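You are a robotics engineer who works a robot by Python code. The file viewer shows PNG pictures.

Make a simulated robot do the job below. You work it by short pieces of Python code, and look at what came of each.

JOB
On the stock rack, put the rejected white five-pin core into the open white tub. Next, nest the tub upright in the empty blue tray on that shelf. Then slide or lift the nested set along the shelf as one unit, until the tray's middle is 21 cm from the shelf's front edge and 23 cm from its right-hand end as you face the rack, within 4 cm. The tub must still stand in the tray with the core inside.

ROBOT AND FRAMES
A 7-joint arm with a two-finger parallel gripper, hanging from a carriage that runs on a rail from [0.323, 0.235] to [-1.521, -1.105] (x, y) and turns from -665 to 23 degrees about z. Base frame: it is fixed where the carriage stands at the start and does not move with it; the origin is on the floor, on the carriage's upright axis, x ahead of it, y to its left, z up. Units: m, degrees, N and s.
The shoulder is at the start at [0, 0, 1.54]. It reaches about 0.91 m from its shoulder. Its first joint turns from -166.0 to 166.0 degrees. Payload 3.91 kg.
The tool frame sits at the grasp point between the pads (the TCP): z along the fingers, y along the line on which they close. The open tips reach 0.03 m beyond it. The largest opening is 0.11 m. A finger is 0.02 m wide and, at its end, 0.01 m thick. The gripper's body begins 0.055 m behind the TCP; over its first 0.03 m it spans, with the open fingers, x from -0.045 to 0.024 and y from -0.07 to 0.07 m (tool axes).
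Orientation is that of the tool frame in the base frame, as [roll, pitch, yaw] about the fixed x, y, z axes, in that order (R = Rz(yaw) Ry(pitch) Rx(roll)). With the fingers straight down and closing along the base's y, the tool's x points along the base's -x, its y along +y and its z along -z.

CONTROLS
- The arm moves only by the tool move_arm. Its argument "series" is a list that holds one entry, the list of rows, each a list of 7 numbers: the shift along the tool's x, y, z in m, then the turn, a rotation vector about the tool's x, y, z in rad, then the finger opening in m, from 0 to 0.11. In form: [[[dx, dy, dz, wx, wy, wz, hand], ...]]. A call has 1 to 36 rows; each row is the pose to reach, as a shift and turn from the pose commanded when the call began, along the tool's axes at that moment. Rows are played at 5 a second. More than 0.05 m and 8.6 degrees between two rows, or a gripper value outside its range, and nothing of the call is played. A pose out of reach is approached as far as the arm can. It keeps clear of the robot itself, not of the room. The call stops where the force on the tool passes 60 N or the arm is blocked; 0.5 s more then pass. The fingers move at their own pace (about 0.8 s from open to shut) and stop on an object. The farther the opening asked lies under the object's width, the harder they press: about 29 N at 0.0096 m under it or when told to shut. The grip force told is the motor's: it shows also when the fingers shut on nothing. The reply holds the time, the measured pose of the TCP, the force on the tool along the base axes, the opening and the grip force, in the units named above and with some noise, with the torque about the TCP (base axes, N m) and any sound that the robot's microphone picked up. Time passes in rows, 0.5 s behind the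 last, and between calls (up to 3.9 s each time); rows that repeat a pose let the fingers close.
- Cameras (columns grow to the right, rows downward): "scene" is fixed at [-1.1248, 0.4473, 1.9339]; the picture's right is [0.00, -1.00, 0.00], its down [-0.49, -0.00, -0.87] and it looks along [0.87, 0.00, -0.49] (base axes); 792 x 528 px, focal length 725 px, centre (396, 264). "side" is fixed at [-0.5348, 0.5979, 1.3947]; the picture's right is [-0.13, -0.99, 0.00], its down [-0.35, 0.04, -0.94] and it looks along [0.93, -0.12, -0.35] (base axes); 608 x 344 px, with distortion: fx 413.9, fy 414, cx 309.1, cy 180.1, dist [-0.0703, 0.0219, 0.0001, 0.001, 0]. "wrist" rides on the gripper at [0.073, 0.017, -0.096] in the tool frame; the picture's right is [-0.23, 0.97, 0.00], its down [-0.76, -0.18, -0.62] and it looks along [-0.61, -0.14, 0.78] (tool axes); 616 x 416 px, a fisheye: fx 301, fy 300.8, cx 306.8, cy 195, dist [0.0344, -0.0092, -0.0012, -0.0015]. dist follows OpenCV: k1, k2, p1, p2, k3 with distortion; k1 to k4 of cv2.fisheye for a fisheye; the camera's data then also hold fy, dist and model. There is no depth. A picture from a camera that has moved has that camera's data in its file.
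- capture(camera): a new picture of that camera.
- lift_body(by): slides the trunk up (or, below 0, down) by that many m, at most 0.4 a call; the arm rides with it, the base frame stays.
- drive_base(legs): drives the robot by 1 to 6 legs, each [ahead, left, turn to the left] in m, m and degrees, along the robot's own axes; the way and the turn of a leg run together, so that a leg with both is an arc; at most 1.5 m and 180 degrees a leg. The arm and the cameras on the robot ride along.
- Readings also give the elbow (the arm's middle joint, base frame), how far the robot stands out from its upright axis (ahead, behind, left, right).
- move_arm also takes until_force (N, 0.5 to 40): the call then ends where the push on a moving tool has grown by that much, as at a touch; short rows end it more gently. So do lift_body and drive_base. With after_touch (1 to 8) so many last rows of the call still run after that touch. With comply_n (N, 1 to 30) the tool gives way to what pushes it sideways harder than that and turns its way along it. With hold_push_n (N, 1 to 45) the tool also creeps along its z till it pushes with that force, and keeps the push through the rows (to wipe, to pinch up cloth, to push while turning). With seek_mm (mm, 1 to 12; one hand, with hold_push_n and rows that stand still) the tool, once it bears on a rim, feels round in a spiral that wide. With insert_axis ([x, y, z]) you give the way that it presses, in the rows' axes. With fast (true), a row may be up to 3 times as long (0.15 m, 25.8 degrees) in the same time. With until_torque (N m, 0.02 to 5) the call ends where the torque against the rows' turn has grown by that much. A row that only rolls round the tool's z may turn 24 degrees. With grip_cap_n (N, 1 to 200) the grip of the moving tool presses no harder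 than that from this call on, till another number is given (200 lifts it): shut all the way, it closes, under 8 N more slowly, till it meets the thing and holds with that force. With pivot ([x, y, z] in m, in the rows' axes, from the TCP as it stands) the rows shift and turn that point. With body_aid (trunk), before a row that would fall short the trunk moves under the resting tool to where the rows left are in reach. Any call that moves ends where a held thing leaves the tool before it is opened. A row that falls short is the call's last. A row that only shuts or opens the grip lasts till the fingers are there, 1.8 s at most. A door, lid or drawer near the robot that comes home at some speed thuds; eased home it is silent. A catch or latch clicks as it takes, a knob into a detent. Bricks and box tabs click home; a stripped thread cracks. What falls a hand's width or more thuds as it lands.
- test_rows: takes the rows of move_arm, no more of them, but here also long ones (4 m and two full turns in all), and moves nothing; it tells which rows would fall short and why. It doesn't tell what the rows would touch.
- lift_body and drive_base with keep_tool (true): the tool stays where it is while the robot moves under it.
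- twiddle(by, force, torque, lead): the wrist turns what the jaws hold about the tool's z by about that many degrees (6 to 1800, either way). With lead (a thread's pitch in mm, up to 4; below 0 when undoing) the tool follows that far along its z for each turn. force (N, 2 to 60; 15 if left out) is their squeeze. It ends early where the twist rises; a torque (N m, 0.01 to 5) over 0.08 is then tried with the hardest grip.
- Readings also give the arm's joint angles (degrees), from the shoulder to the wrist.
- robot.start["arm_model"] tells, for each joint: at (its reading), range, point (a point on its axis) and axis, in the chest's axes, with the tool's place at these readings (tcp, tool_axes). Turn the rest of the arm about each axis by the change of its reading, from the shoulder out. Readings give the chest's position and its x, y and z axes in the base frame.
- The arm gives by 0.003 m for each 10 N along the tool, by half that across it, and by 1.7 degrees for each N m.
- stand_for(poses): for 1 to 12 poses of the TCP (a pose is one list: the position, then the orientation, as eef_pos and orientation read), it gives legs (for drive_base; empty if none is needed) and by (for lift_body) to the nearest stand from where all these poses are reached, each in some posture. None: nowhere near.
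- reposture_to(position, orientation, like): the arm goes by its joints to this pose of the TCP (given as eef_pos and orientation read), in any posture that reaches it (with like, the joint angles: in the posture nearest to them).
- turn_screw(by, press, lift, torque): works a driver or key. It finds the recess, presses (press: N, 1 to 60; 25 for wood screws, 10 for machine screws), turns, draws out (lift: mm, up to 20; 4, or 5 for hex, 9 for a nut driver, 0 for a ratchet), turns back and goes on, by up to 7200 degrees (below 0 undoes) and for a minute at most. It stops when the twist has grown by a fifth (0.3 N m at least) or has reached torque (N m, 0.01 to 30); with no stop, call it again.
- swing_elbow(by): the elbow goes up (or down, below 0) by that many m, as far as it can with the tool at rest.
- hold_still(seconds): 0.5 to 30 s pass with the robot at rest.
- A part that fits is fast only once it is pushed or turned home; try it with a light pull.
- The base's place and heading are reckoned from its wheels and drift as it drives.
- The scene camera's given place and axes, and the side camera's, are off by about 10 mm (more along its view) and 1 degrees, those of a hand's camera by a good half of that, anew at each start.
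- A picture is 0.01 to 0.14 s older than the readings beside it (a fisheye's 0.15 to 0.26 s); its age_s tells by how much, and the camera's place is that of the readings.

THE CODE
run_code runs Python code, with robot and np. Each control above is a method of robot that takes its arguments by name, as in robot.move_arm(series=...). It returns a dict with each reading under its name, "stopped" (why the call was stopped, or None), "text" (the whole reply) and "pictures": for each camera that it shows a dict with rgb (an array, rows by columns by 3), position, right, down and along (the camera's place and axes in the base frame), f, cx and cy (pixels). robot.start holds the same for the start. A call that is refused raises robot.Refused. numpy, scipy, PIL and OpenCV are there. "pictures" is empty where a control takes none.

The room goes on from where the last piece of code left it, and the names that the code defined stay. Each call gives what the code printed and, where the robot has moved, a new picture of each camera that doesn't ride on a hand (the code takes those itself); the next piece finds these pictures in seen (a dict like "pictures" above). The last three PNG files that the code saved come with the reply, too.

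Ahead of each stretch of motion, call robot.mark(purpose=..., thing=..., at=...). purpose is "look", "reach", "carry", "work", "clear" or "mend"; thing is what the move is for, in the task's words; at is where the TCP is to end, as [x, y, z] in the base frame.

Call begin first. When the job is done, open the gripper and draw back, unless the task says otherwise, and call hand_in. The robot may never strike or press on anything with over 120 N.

Request:
begin()

```text
The code runs in /workdir/runs/start0.
t: 0.0
eef_pos: [0.407, -0.0223, 1.2401]
orientation: [-180.0, 0.0, -180.0]
wrist_force: [0.1, -0.7, -0.4]
torque: [0.0, 0.02, -0.01]
grip_width: 0.1101
grip_force: 0.0
joint angles: [-57.7, 65.2, 90.3, 119.4, -68.0, -101.6, -59.5]
elbow: [0.2047, 0.2533, 1.3892]
trunk travel left (down, up): [-0.462, 0.118]
robot x, y, heading: [-0.0022, -0.003, -0.3]
stands out: [0.46, 0.098, 0.332, 0.098]
chest position: [0.0003, 0.0003, 1.5399]
chest axes: [[1.0, 0.0, 0.0], [0.0, 1.0, 0.0], [0.0, 0.0, 1.0]]
at 0 s; pictures: scene, side
```

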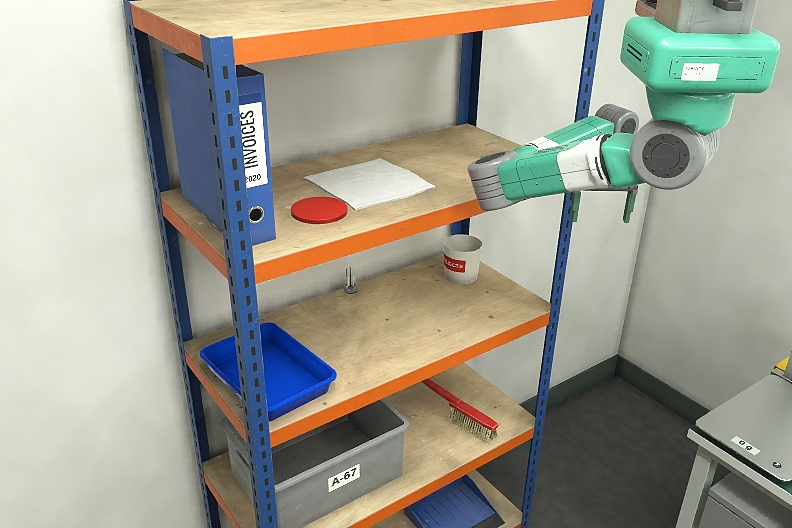

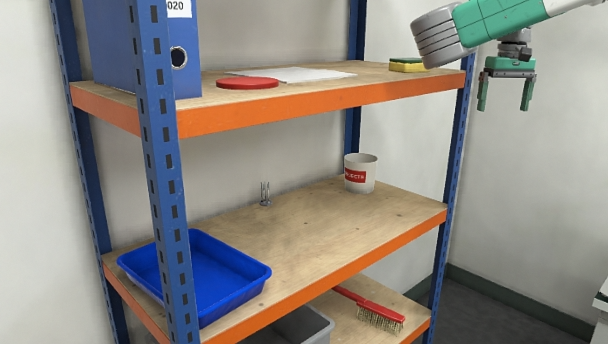

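```python
import numpy as np, cv2, json
from PIL import Image
s=robot.start
for k,v in s.items():
    if k!='pictures': print(k, v)
for k,p in s['pictures'].items():
    print(k,{a:b for a,b in p.items() if a!='rgb'})
w=robot.capture(camera='wrist')
p=w['pictures']['wrist']
print({a:b for a,b in p.items() if a!='rgb'})
Image.fromarray(p['rgb']).save('w0.png')
Image.fromarray(s['pictures']['scene']['rgb']).crop((160,200,580,460)).resize((1680,1040),Image.LANCZOS).save('a.png')
Image.fromarray(s['pictures']['side']['rgb']).crop((80,130,470,344)).resize((1560,856),Image.LANCZOS).save('b.png')
```

```text
stopped None
text t: 0.0
eef_pos: [0.407, -0.0223, 1.2401]
orientation: [-180.0, 0.0, -180.0]
wrist_force: [0.1, -0.7, -0.4]
torque: [0.0, 0.02, -0.01]
grip_width: 0.1101
grip_force: 0.0
joint angles: [-57.7, 65.2, 90.3, 119.4, -68.0, -101.6, -59.5]
elbow: [0.2047, 0.2533, 1.3892]
trunk travel left (down, up): [-0.462, 0.118]
robot x, y, heading: [-0.0022, -0.003, -0.3]
stands out: [0.46, 0.098, 0.332, 0.098]
chest position: [0.0003, 0.0003, 1.5399]
chest axes: [[1.0, 0.0, 0.0], [0.0, 1.0, 0.0], [0.0, 0.0, 1.0]]
t 0.0
eef_pos [0.407, -0.0223, 1.2401]
orientation [-180.0, 0.0, -180.0]
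wrist_force [0.1, -0.7, -0.4]
torque [0.0, 0.02, -0.01]
grip_width 0.1101
grip_force 0.0
joint angles [-57.7, 65.2, 90.3, 119.4, -68.0, -101.6, -59.5]
elbow [0.2047, 0.2533, 1.3892]
trunk travel left (down, up) [-0.462, 0.118]
robot x, y, heading [-0.0022, -0.003, -0.3]
stands out [0.46, 0.098, 0.332, 0.098]
chest position [0.0003, 0.0003, 1.5399]
chest axes [[1.0, 0.0, 0.0], [0.0, 1.0, 0.0], [0.0, 0.0, 1.0]]
arm_model {'at': [-57.67, 65.23, 90.34, 119.35, -67.97, -101.59, -59.51], 'range': [[-164.0, 164.0], [-66.0, 124.0], [-147.0, 147.0], [2.0, 147.0], [-164.0, 164.0], [-115.0, 115.0], [-172.0, 172.0]], 'point': [[0.0, 0.0, 0.1028], [0.0, 0.0, 0.0], [0.0518, 0.0819, -0.0447], [0.2043, 0.2527, -0.1491], [0.2905, 0.1749, -0.1408], [0.407, -0.0228, -0.0938], [0.407, -0.0228, -0.1638]], 'axis': [[0.0, 0.0, -1.0], [0.845, -0.5348, 0.0], [0.4856, 0.7673, -0.4189], [-0.229, -0.3508, -0.908], [0.4973, -0.844, 0.2007], [-0.8616, -0.5076, 0.0003], [-0.0004, 0.0001, -1.0]], 'slides': [False, False, False, False, False, False, False], 'tcp': [0.4069, -0.0228, -0.2988], 'tool_axes': [[-1.0, -0.0003, 0.0004], [-0.0003, 1.0, 0.0001], [-0.0004, 0.0001, -1.0]]}
scene {'position': array([-1.1248,  0.4473,  1.9339]), 'right': array([ 9.e-04, -1.e+00,  0.e+00]), 'down': array([-4.889e-01, -4.000e-04, -8.723e-01]), 'along': array([ 8.723e-01,  8.000e-04, -4.889e-01]), 'f': 725.3, 'cx': 396.0, 'cy': 264.0, 'age_s': 0.129}
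wrist {'position': array([ 0.3345, -0.0058,  1.3376]), 'right': array([ 0.2265,  0.974 , -0.    ]), 'down': array([ 0.7614, -0.1771,  0.6236]), 'along': array([ 0.6074, -0.1413, -0.7817]), 'f': 301.0, 'cx': 306.8, 'cy': 195.0, 'fy': 300.8, 'dist': array([ 0.0344, -0.0092, -0.0012, -0.0015]), 'model': 'fisheye', 'age_s': 0.171}
side {'position': array([-0.5348,  0.5979,  1.3947]), 'right': array([-0.1259, -0.992 ,  0.    ]), 'down': array([-0.348 ,  0.0442, -0.9365]), 'along': array([ 0.929 , -0.1179, -0.3508]), 'f': 413.9, 'cx': 309.1, 'cy': 180.1, 'fy': 414.0, 'dist': array([-0.0703,  0.0219,  0.0001,  0.001 ,  0.    ]), 'model': 'radial', 'age_s': 0.079}
{'position': array([ 0.3345, -0.0058,  1.3376]), 'right': array([ 0.2265,  0.974 , -0.    ]), 'down': array([ 0.7614, -0.1771,  0.6236]), 'along': array([ 0.6074, -0.1413, -0.7817]), 'f': 301.0, 'cx': 306.8, 'cy': 195.0, 'fy': 300.8, 'dist': array([ 0.0344, -0.0092, -0.0012, -0.0015]), 'model': 'fisheye', 'age_s': 0.171}
at 0 s; pictures: w0.png, a.png, b.png
```

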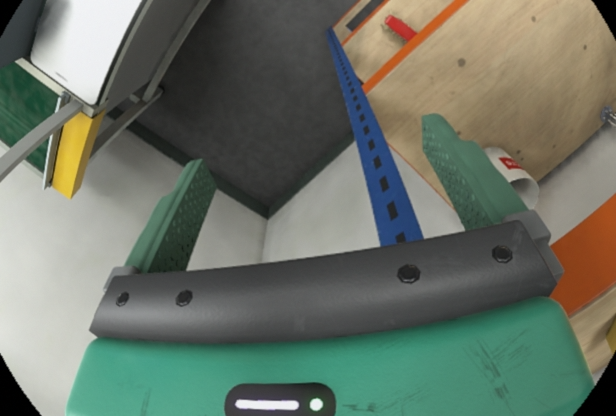

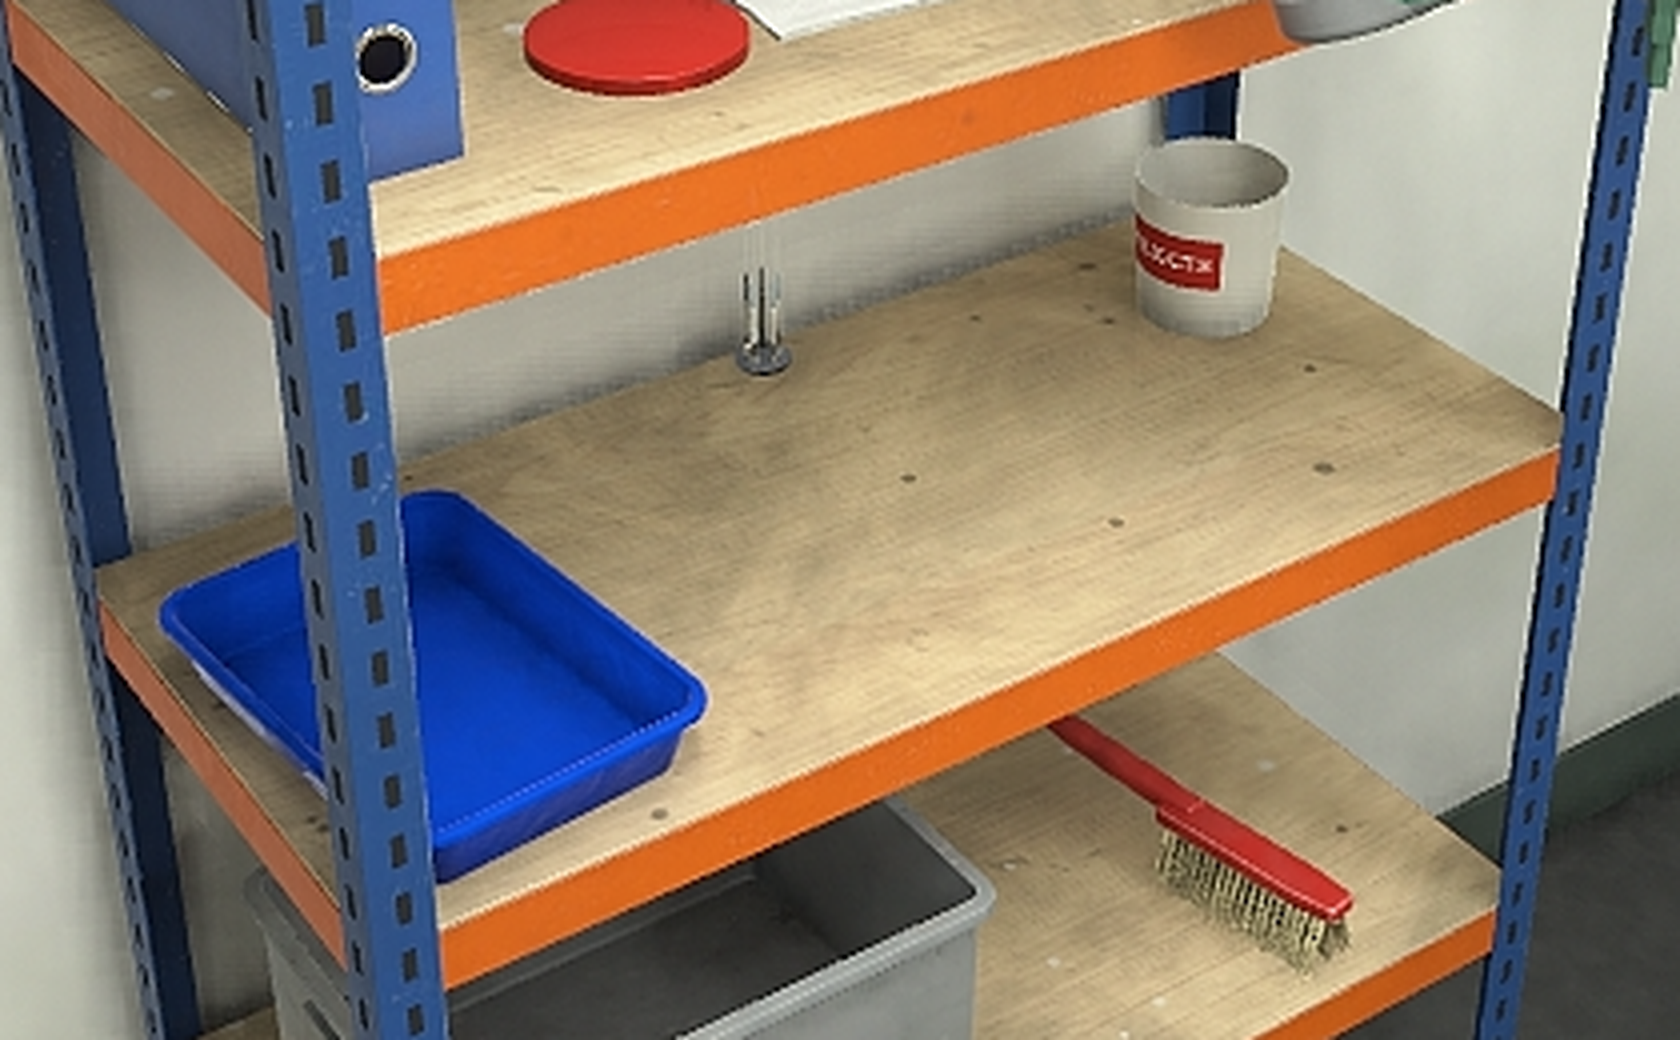

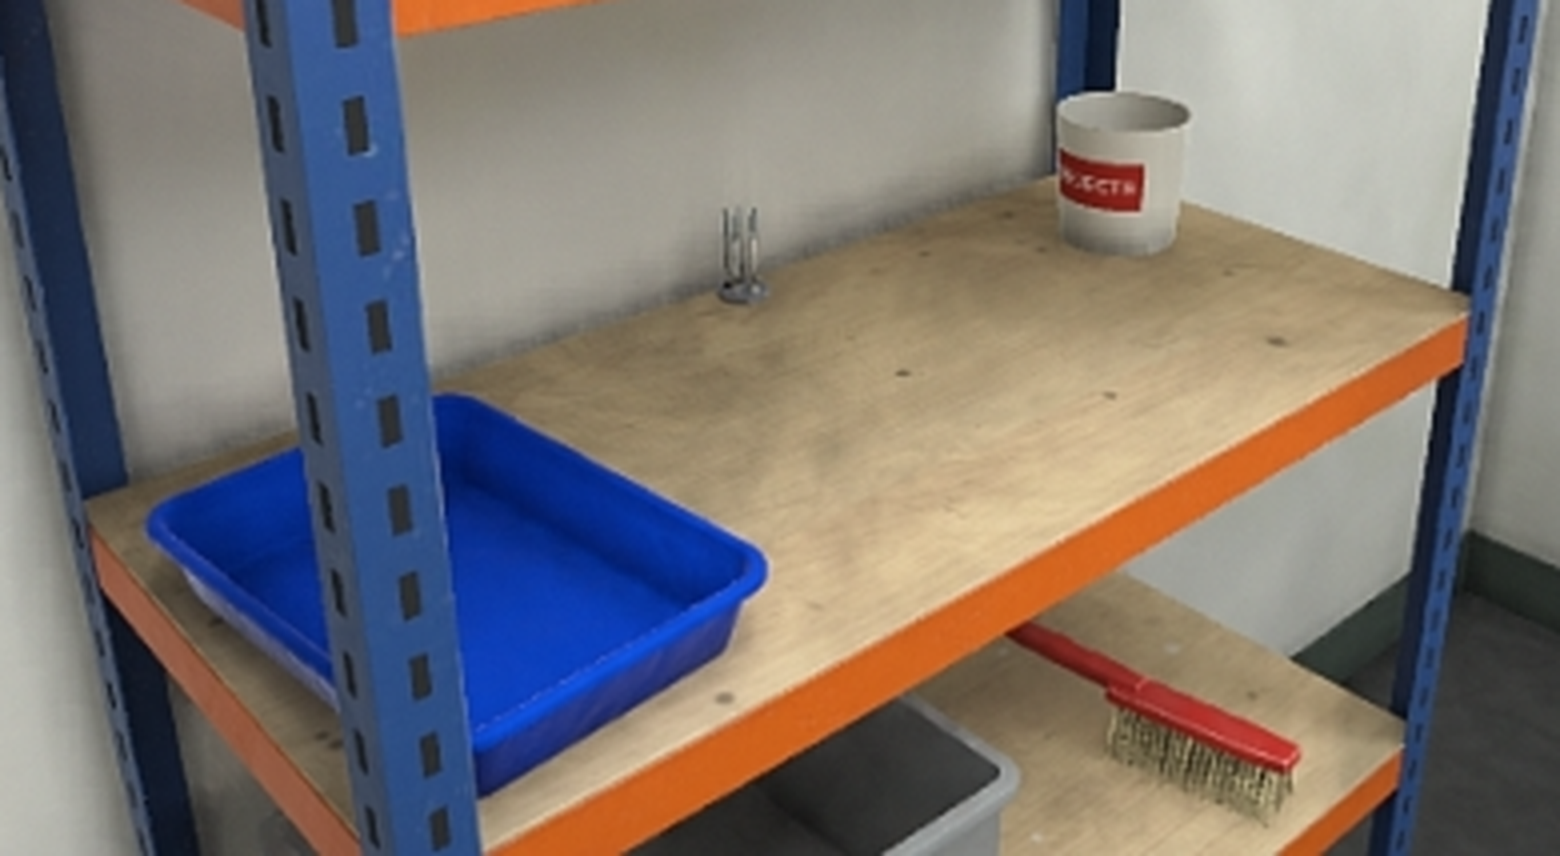

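```python
from scipy.spatial.transform import Rotation as Rot
def ray(p,u,v):
    fx=p['f']; fy=p.get('fy',fx)
    K=np.array([[fx,0,p['cx']],[0,fy,p['cy']],[0,0,1.]])
    pt=np.array([[[u,v]]],float)
    m=p.get('model')
    if m=='fisheye': n=cv2.fisheye.undistortPoints(pt,K,np.array(p['dist']).reshape(4,1))[0,0]
    elif m=='radial': n=cv2.undistortPoints(pt,K,np.array(p['dist']))[0,0]
    else: n=[(u-p['cx'])/fx,(v-p['cy'])/fy]
    d=n[0]*np.array(p['right'])+n[1]*np.array(p['down'])+np.array(p['along'])
    return np.array(p['position'],float), d/np.linalg.norm(d)
def proj(p,X):
    X=np.atleast_2d(np.array(X,float))-np.array(p['position'])
    c=np.stack([X@np.array(p['right']),X@np.array(p['down']),X@np.array(p['along'])],1)
    fx=p['f']; fy=p.get('fy',fx); m=p.get('model')
    if m=='fisheye':
        r=np.hypot(c[:,0],c[:,1]); th=np.arctan2(r,c[:,2]); k=p['dist']
        td=th*(1+k[0]*th**2+k[1]*th**4+k[2]*th**6+k[3]*th**8)
        x=c[:,0]/np.maximum(r,1e-9)*td; y=c[:,1]/np.maximum(r,1e-9)*td
    else:
        x=c[:,0]/c[:,2]; y=c[:,1]/c[:,2]
        if m=='radial':
            k1,k2,p1,p2,k3=p['dist']; r2=x*x+y*y; g=1+k1*r2+k2*r2**2+k3*r2**3
            x,y=x*g+2*p1*x*y+p2*(r2+2*x*x), y*g+p1*(r2+2*y*y)+2*p2*x*y
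    return np.stack([fx*x+p['cx'],fy*y+p['cy']],1)
def tri(obs):
    A=np.zeros((3,3));b=np.zeros(3)
    for p,u,v in obs:
        o,d=ray(p,u,v); M=np.eye(3)-np.outer(d,d); A+=M; b+=M@o
    X=np.linalg.solve(A,b)
    return X,[np.round(proj(p,X)[0]-[u,v],1) for p,u,v in obs]
def onz(p,u,v,z):
    o,d=ray(p,u,v); return o+d*(z-o[2])/d[2]
from PIL import ImageDraw
def zoom(p,box,k,name,step=10,pts=None):
    rgb=p['rgb'] if isinstance(p,dict) else p
    x0,y0,x1,y1=box
    im=Image.fromarray(rgb).crop(box).resize(((x1-x0)*k,(y1-y0)*k),Image.BICUBIC)
    d=ImageDraw.Draw(im)
    for x in range((x0//step+1)*step,x1,step):
        X=(x-x0+.5)*k; d.line([X,0,X,8],fill=(255,0,255)); d.text((X+2,8),str(x),fill=(255,0,255))
    for y in range((y0//step+1)*step,y1,step):
        Y=(y-y0+.5)*k; d.line([0,Y,8,Y],fill=(255,0,255)); d.text((10,Y-5),str(y),fill=(255,0,255))
    if pts is not None:
        for u,v in pts:
            X=(u-x0+.5)*k;Y=(v-y0+.5)*k; d.ellipse([X-1.5,Y-1.5,X+1.5,Y+1.5],fill=(0,255,0))
    im.save(name); return im
SC=s['pictures']['scene']; SD=s['pictures']['side']; W0=p
def avgcap(cam,n=6):
    ps=[robot.capture(camera=cam)['pictures'][cam] for _ in range(n)]
    q=dict(ps[-1]); q['rgb']=np.mean([x['rgb'].astype(float) for x in ps],0).round().astype(np.uint8); return q
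SC=avgcap('scene'); SD=avgcap('side'); W0=avgcap('wrist')
a=zoom(SC,(325,245,375,305),14,'a.png'); b=zoom(SD,(240,160,290,220),14,'b.png')
c=Image.new('RGB',(1400,840)); c.paste(a,(0,0)); c.paste(b,(700,0)); c.save('c.png')
zoom(W0,(456,40,616,240),6,'a.png',20)
a=zoom(SC,(432,225,492,295),12,'d.png'); b=zoom(SD,(330,140,390,210),12,'d.png')
c=Image.new('RGB',(1440,840)); c.paste(a,(0,0)); c.paste(b,(720,0)); c.save('d.png')
import os; os.remove('b.png')
```

```text
at 0 s; pictures: c.png, a.png, d.png
```

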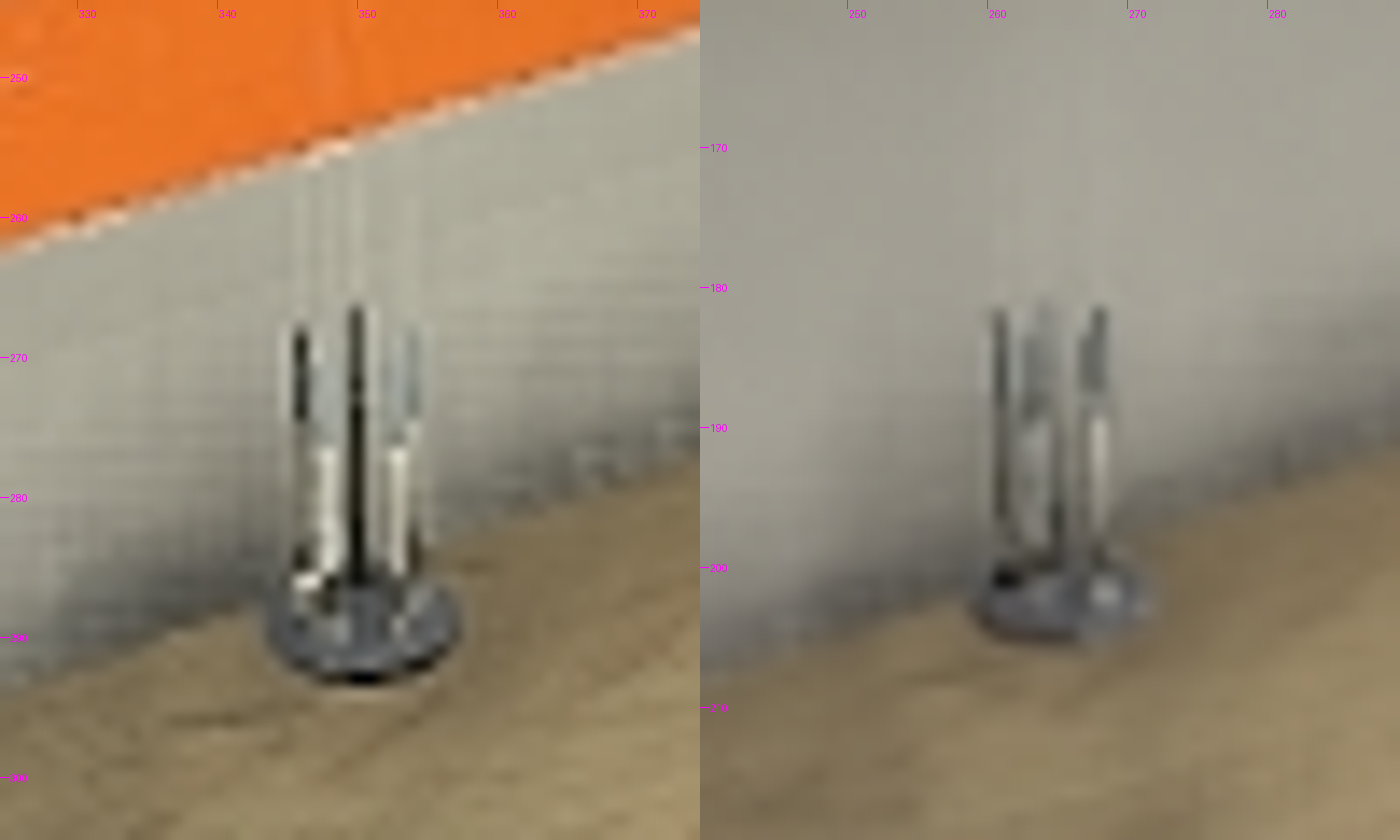

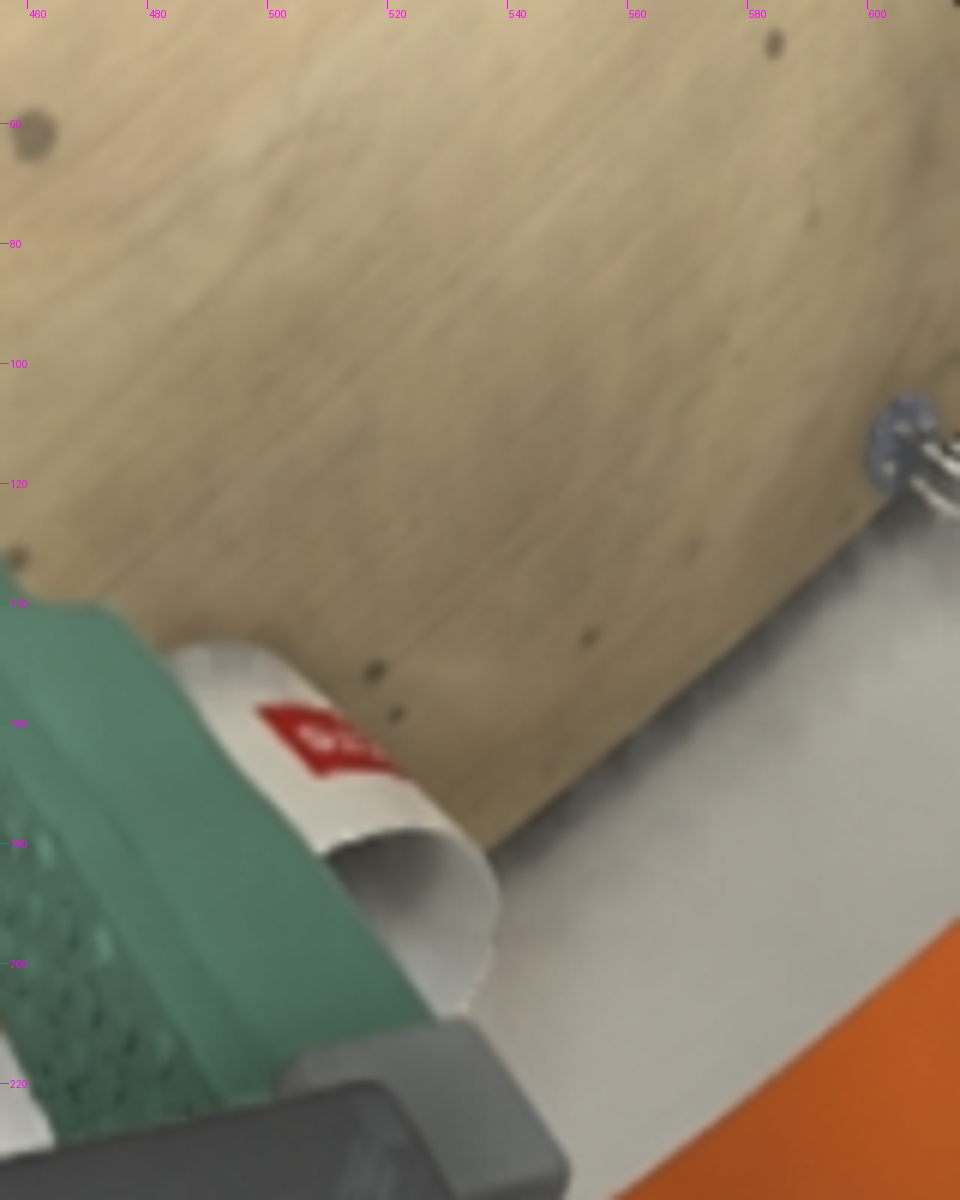

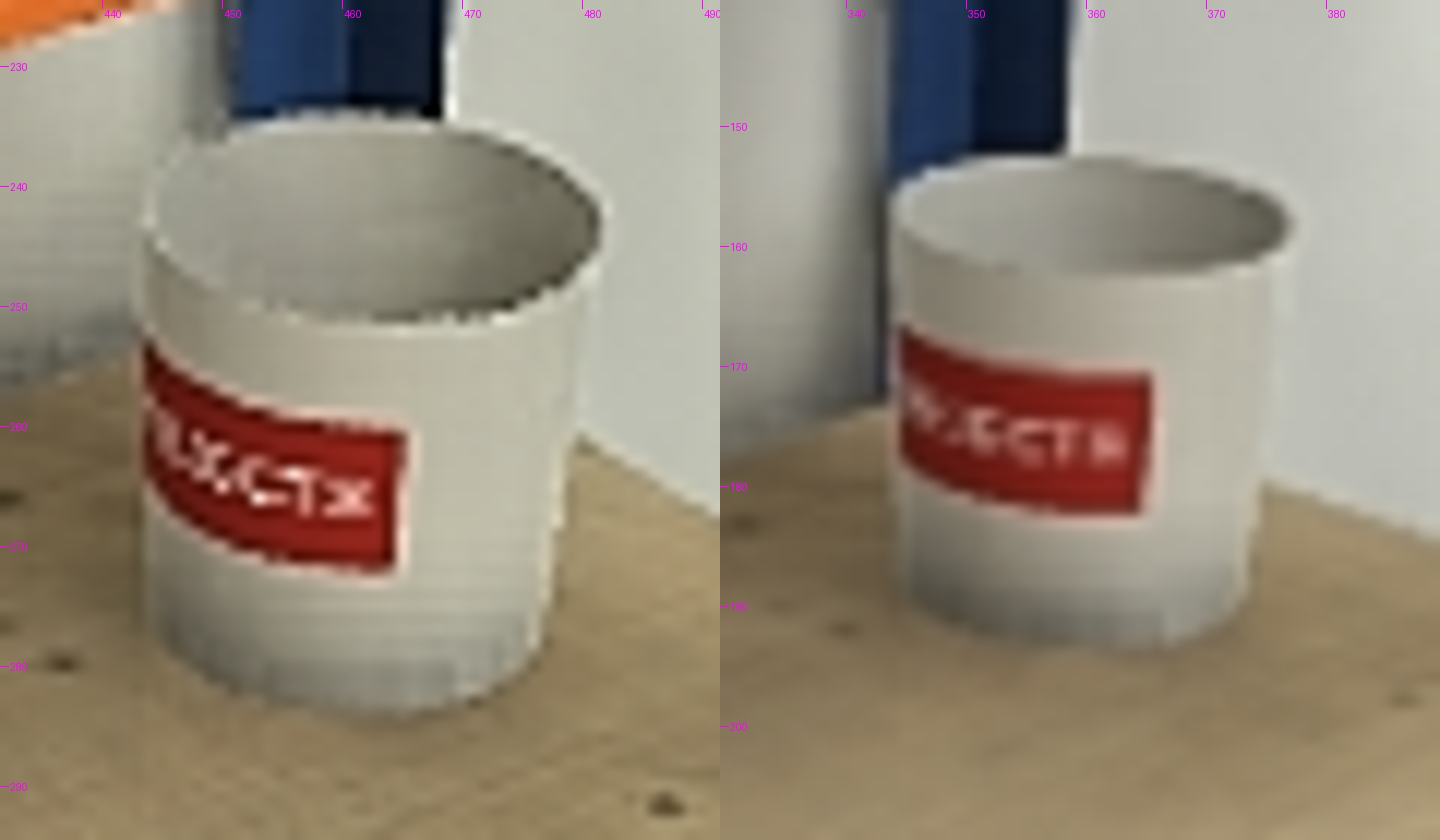

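```python
def mosaic(items,name,cols=3):
    ims=[zoom(*it[:3],'/tmp/t.jpg',pts=(it[3] if len(it)>3 else None)) for it in items]
    w=max(i.width for i in ims);h=max(i.height for i in ims)
    rows=(len(ims)+cols-1)//cols
    c=Image.new('RGB',(w*cols,h*rows))
    for i,im in enumerate(ims): c.paste(im,((i%cols)*w,(i//cols)*h))
    c.save(name)
def B(u,v,r=25): return (int(u-r),int(v-r),int(u+r),int(v+r))
mosaic([(SC,B(550,312),10),(SC,B(258,432),10),(SC,B(188,345),10),(SD,B(446,212),10),(SD,B(190,318),10),(SD,B(104,258),10)],'a.png')
mosaic([(SC,B(245,268),10),(SC,B(164,198),10),(SC,B(468,125),10),(SD,B(162,116,25),10),(SD,B(72,90),10),(SD,B(462,76),10)],'b.png')
zoom(W0,(300,0,616,260),5,'c.png',20)
```

```text
at 0 s; pictures: a.png, b.png, c.png
```

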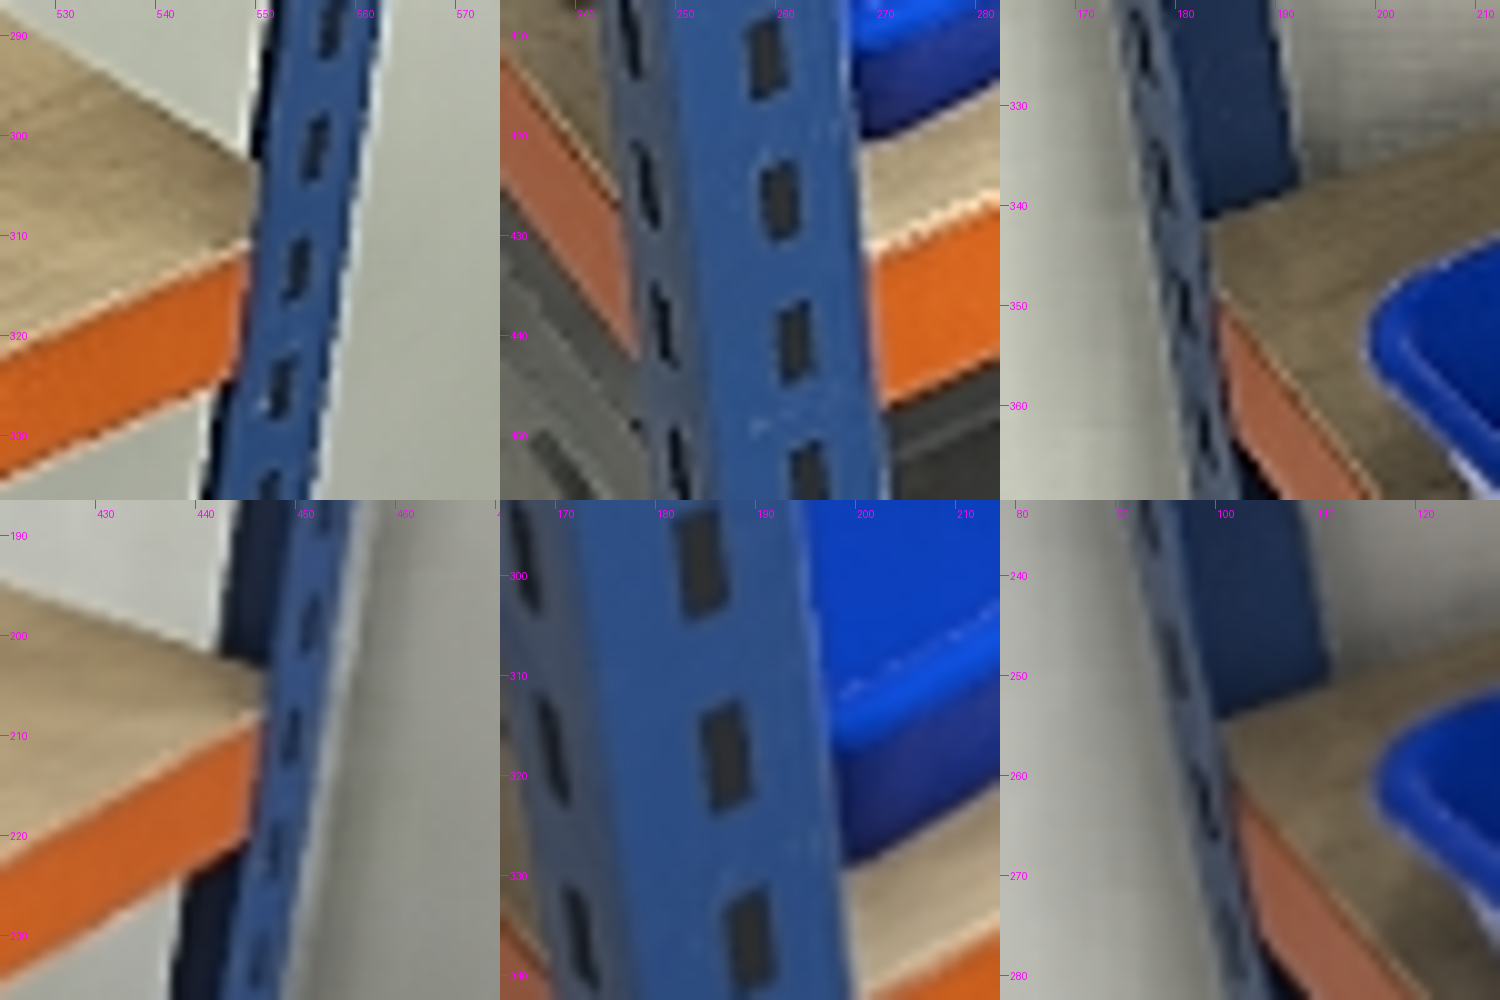

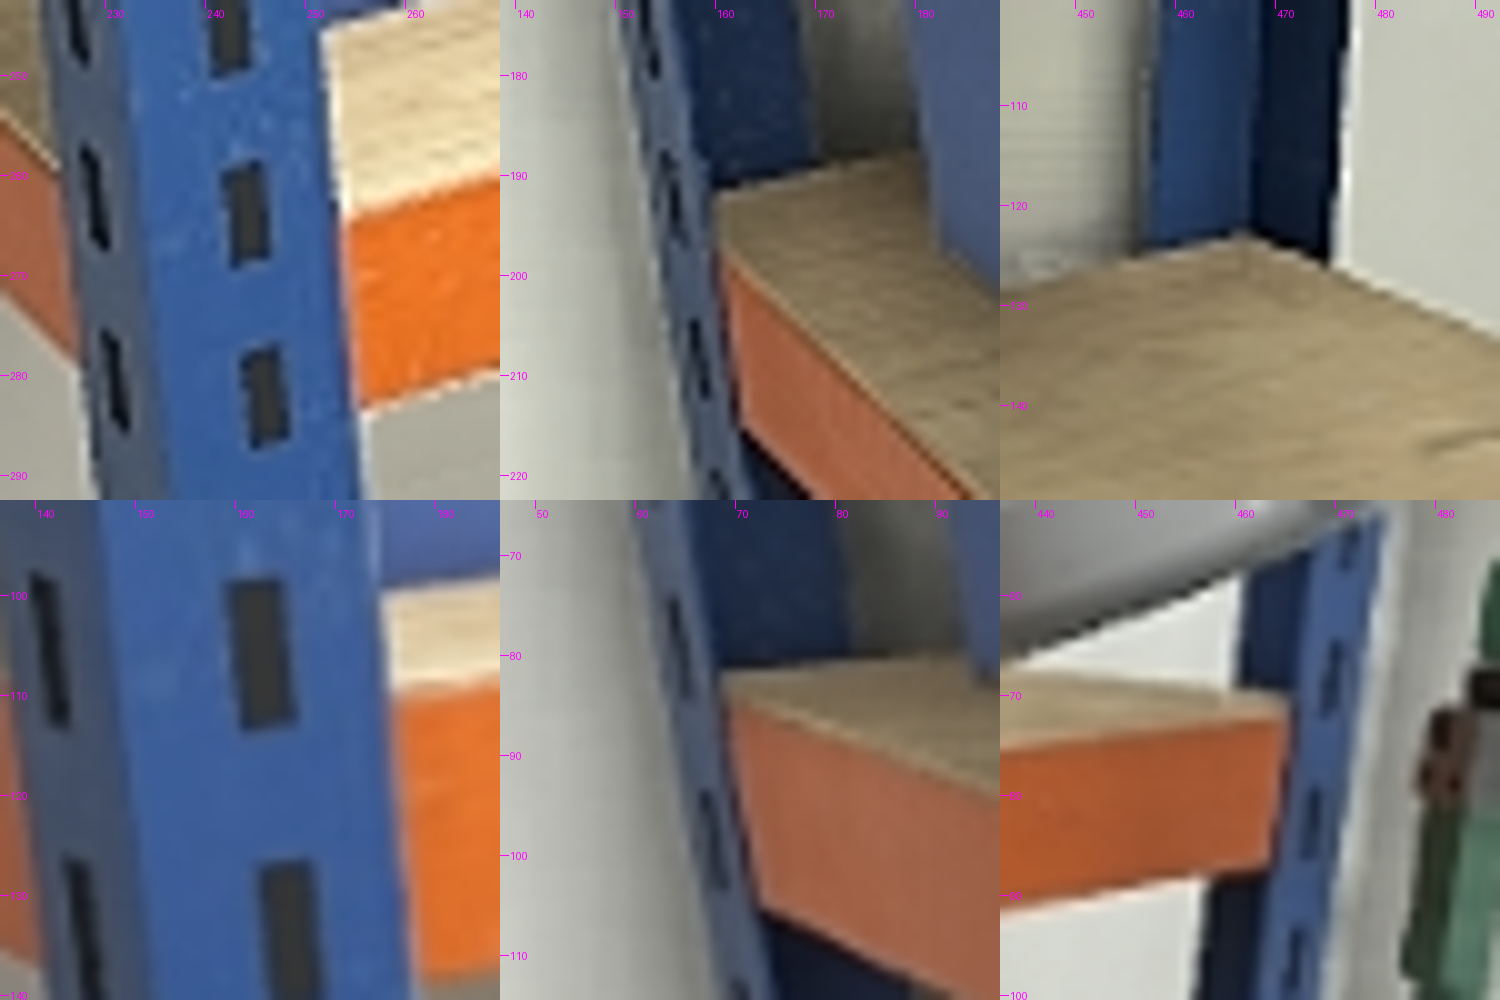

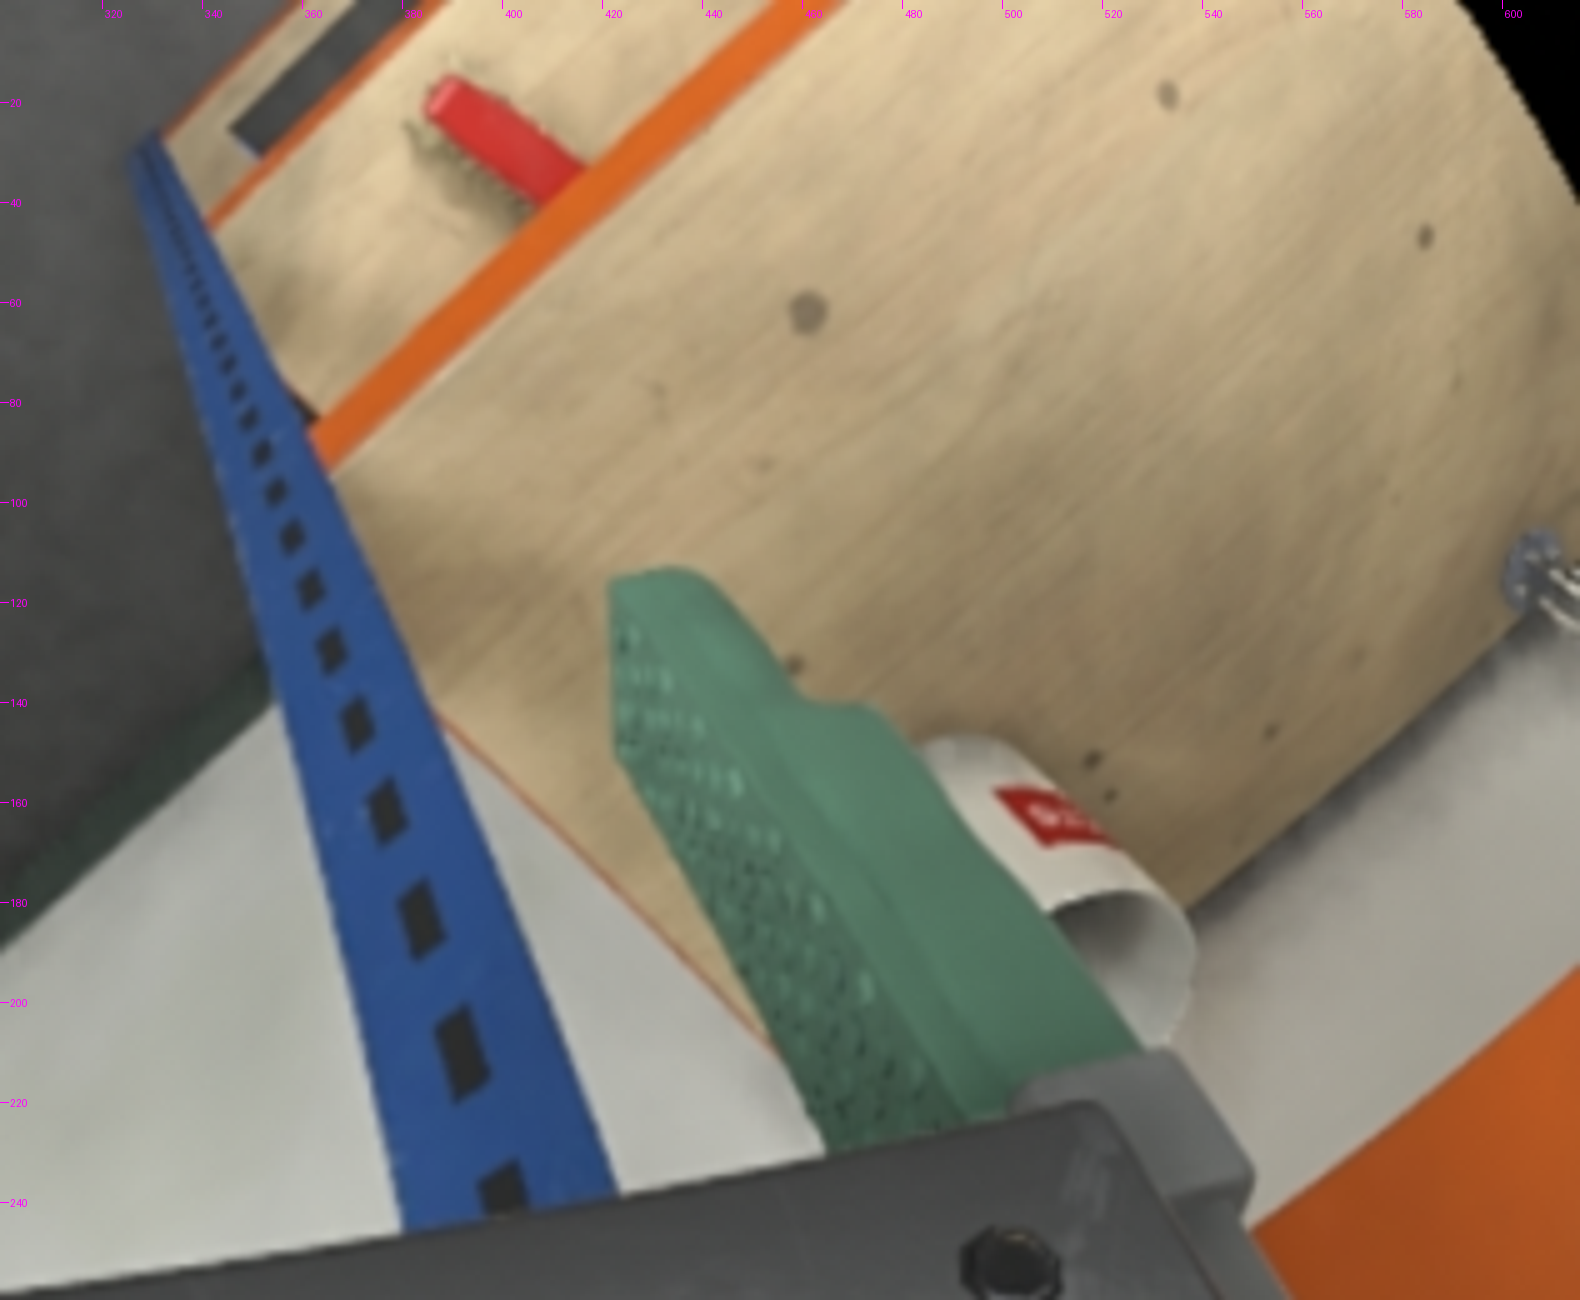

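```python
def knot(p,u,v,r=4):
    g=p['rgb'].astype(float).mean(2)
    for _ in range(3):
        x0,y0=int(round(u)),int(round(v))
        w=g[y0-r:y0+r+1,x0-r:x0+r+1]; m=np.median(w); d=np.clip(m-w-0.3*(m-w.min()),0,None)
        yy,xx=np.mgrid[-r:r+1,-r:r+1]; u=x0+(d*xx).sum()/d.sum(); v=y0+(d*yy).sum()/d.sum()
    return round(u,2),round(v,2)
O={}
def add(n,cam,u,v,k=False,r=4):
    if k: u,v=knot(CAM[cam],u,v,r)
    O.setdefault(n,{})[cam]=(u,v)
CAM={'sc':SC,'sd':SD,'w0':W0}
for n,a,b,c in [('kA',(386.5,319),(305.3,222.8),(584.5,46.8)),('kB',(438.5,330),(357,228.3),(533,18.5)),('kC',(490.5,316.5),(398.5,214.8),(461,62)),('kD',(487,291.5),(386.5,197.5),None),('kE',(436.5,279.8),(340,191.8),(518,151.3)),('kF',(431.3,266),(331.3,183.3),None),('kG',(403.5,279),(310.5,193),(553.5,145.7)),('kH',(324.3,403),(260.8,304),None)]:
    add(n,'sc',*a,True); add(n,'sd',*b,True)
    if c: add(n,'w0',*c,True,7 if n=='kC' else 4)
O['kE']['sd']=(340,191.8)
add('kD','w0',458.2,132.5)
add('FR','sc',549.5,311.3); add('FR','sd',446.5,207.8); add('FR','w0',365,94)
add('FRb','sc',547.8,324); add('FRb','sd',445,220.3); add('FRb','w0',361,85.5)
add('FL','sc',269.3,432.3)
add('BLp','sc',192.5,338); add('BLp','sd',111.7,250.7)
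add('LB','sc',184,349.3); add('LB','sd',101.7,260.7)
add('UFL','sc',253.5,264.7); add('UFL','sd',175.7,110)
add('UFLb','sc',255.3,283.5); add('UFLb','sd',178,139)
add('ULB','sc',160.5,197.3); add('ULB','sd',69.5,84.5)
add('ULBb','sc',162.5,215); add('ULBb','sd',72.7,104.7)
add('core','sc',350.4,289); add('core','sd',265.3,202.6); add('core','w0',606.5,113.5)
for n,o in O.items():
    if len(o)>1:
        X,e=tri([(CAM[c],*uv) for c,uv in o.items()]); print(n,X.round(4),e)
```

```text
kA [0.453  0.4792 0.8953] [array([-2.4, -3.4]), array([1.4, 1.5]), array([-2. , -1.9])]
kB [0.4064 0.3472 0.8925] [array([-2.7, -3.4]), array([1.8, 2.1]), array([-2. , -1.3])]
kC [0.4764 0.2082 0.8885] [array([-3.1, -3.4]), array([2.4, 2.5]), array([-1.5, -0.6])]
kD [0.6023 0.2032 0.8899] [array([-2.7, -3.8]), array([1.9, 2.4]), array([-1.5, -1.2])]
kE [0.6628 0.3398 0.893 ] [array([-3.2, -3.2]), array([2.1, 1.4]), array([-1.8, -1.7])]
kF [0.7334 0.3531 0.8939] [array([-2.8, -2.5]), array([2.6, 2. ])]
kG [0.6592 0.4341 0.9035] [array([-2.2, -5.6]), array([2.6, 4.7]), array([ 0.5, -0.8])]
kH [0.0805 0.6047 0.9248] [array([-1.4, -2.3]), array([1.8, 2.7])]
FR [0.5099 0.0469 0.8836] [array([-3.2, -3.5]), array([3., 3.]), array([-0.5,  0.4])]
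FRb [0.5089 0.0472 0.8432] [array([-3.1, -3.4]), array([2.9, 2.9]), array([-0.4,  0.5])]
BLp [0.3032 0.9345 0.9311] [array([ 0.5, -0.3]), array([-0.6,  0.4])]
LB [0.2547 0.941  0.9343] [array([ 1. , -0.7]), array([-1.1,  0.9])]
UFL [0.0165 0.7046 1.2927] [array([0.5, 0. ]), array([-0.7, -0. ])]
UFLb [0.0152 0.7052 1.2539] [array([0.3, 0. ]), array([-0.5,  0. ])]
ULB [0.309  0.9565 1.2948] [array([-0.1,  0. ]), array([ 0.1, -0. ])]
ULBb [0.301  0.955  1.2568] [array([ 0.3, -0.1]), array([-0.4,  0.1])]
core [0.5948 0.5814 0.9009] [array([-2.4, -3.2]), array([1.3, 0.7]), array([-2.1, -2.5])]
at 0 s; pictures: none, as the robot has not moved
```

```python
T=np.array(s['eef_pos'])
tips=[T+[dx,sy*y,-0.03] for dx in(-.01,.01) for sy in(-1,1) for y in(.055,.065)]
mosaic([(SC,(560,170,650,240),9,proj(SC,tips)),(SD,(465,55,555,125),9,proj(SD,tips))],'a.png',2)
zoom(SC,(190,310,350,430),9,'b.png')
zoom(SD,(105,215,285,335),8,'c.png')
print(proj(SC,tips).round(1),proj(SD,tips).round(1),proj(W0,tips).round(1))
```

```text
[[623.  215.5]
 [627.3 215.5]
 [575.5 215.5]
 [571.2 215.5]
 [620.6 211.8]
 [624.9 211.8]
 [573.6 211.8]
 [569.4 211.8]] [[531.2 107.3]
 [534.8 107.2]
 [490.7 107.9]
 [486.9 108. ]
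 [526.3 105.8]
 [529.8 105.8]
 [486.4 106.4]
 [482.7 106.5]] [[198.7 157.5]
 [182.5 161.7]
 [416.9 112.4]
 [436.6 109.4]
 [213.7 187.6]
 [198.  191. ]
 [418.3 148.4]
 [436.6 145.2]]
at 0 s; pictures: a.png, b.png, c.png
```

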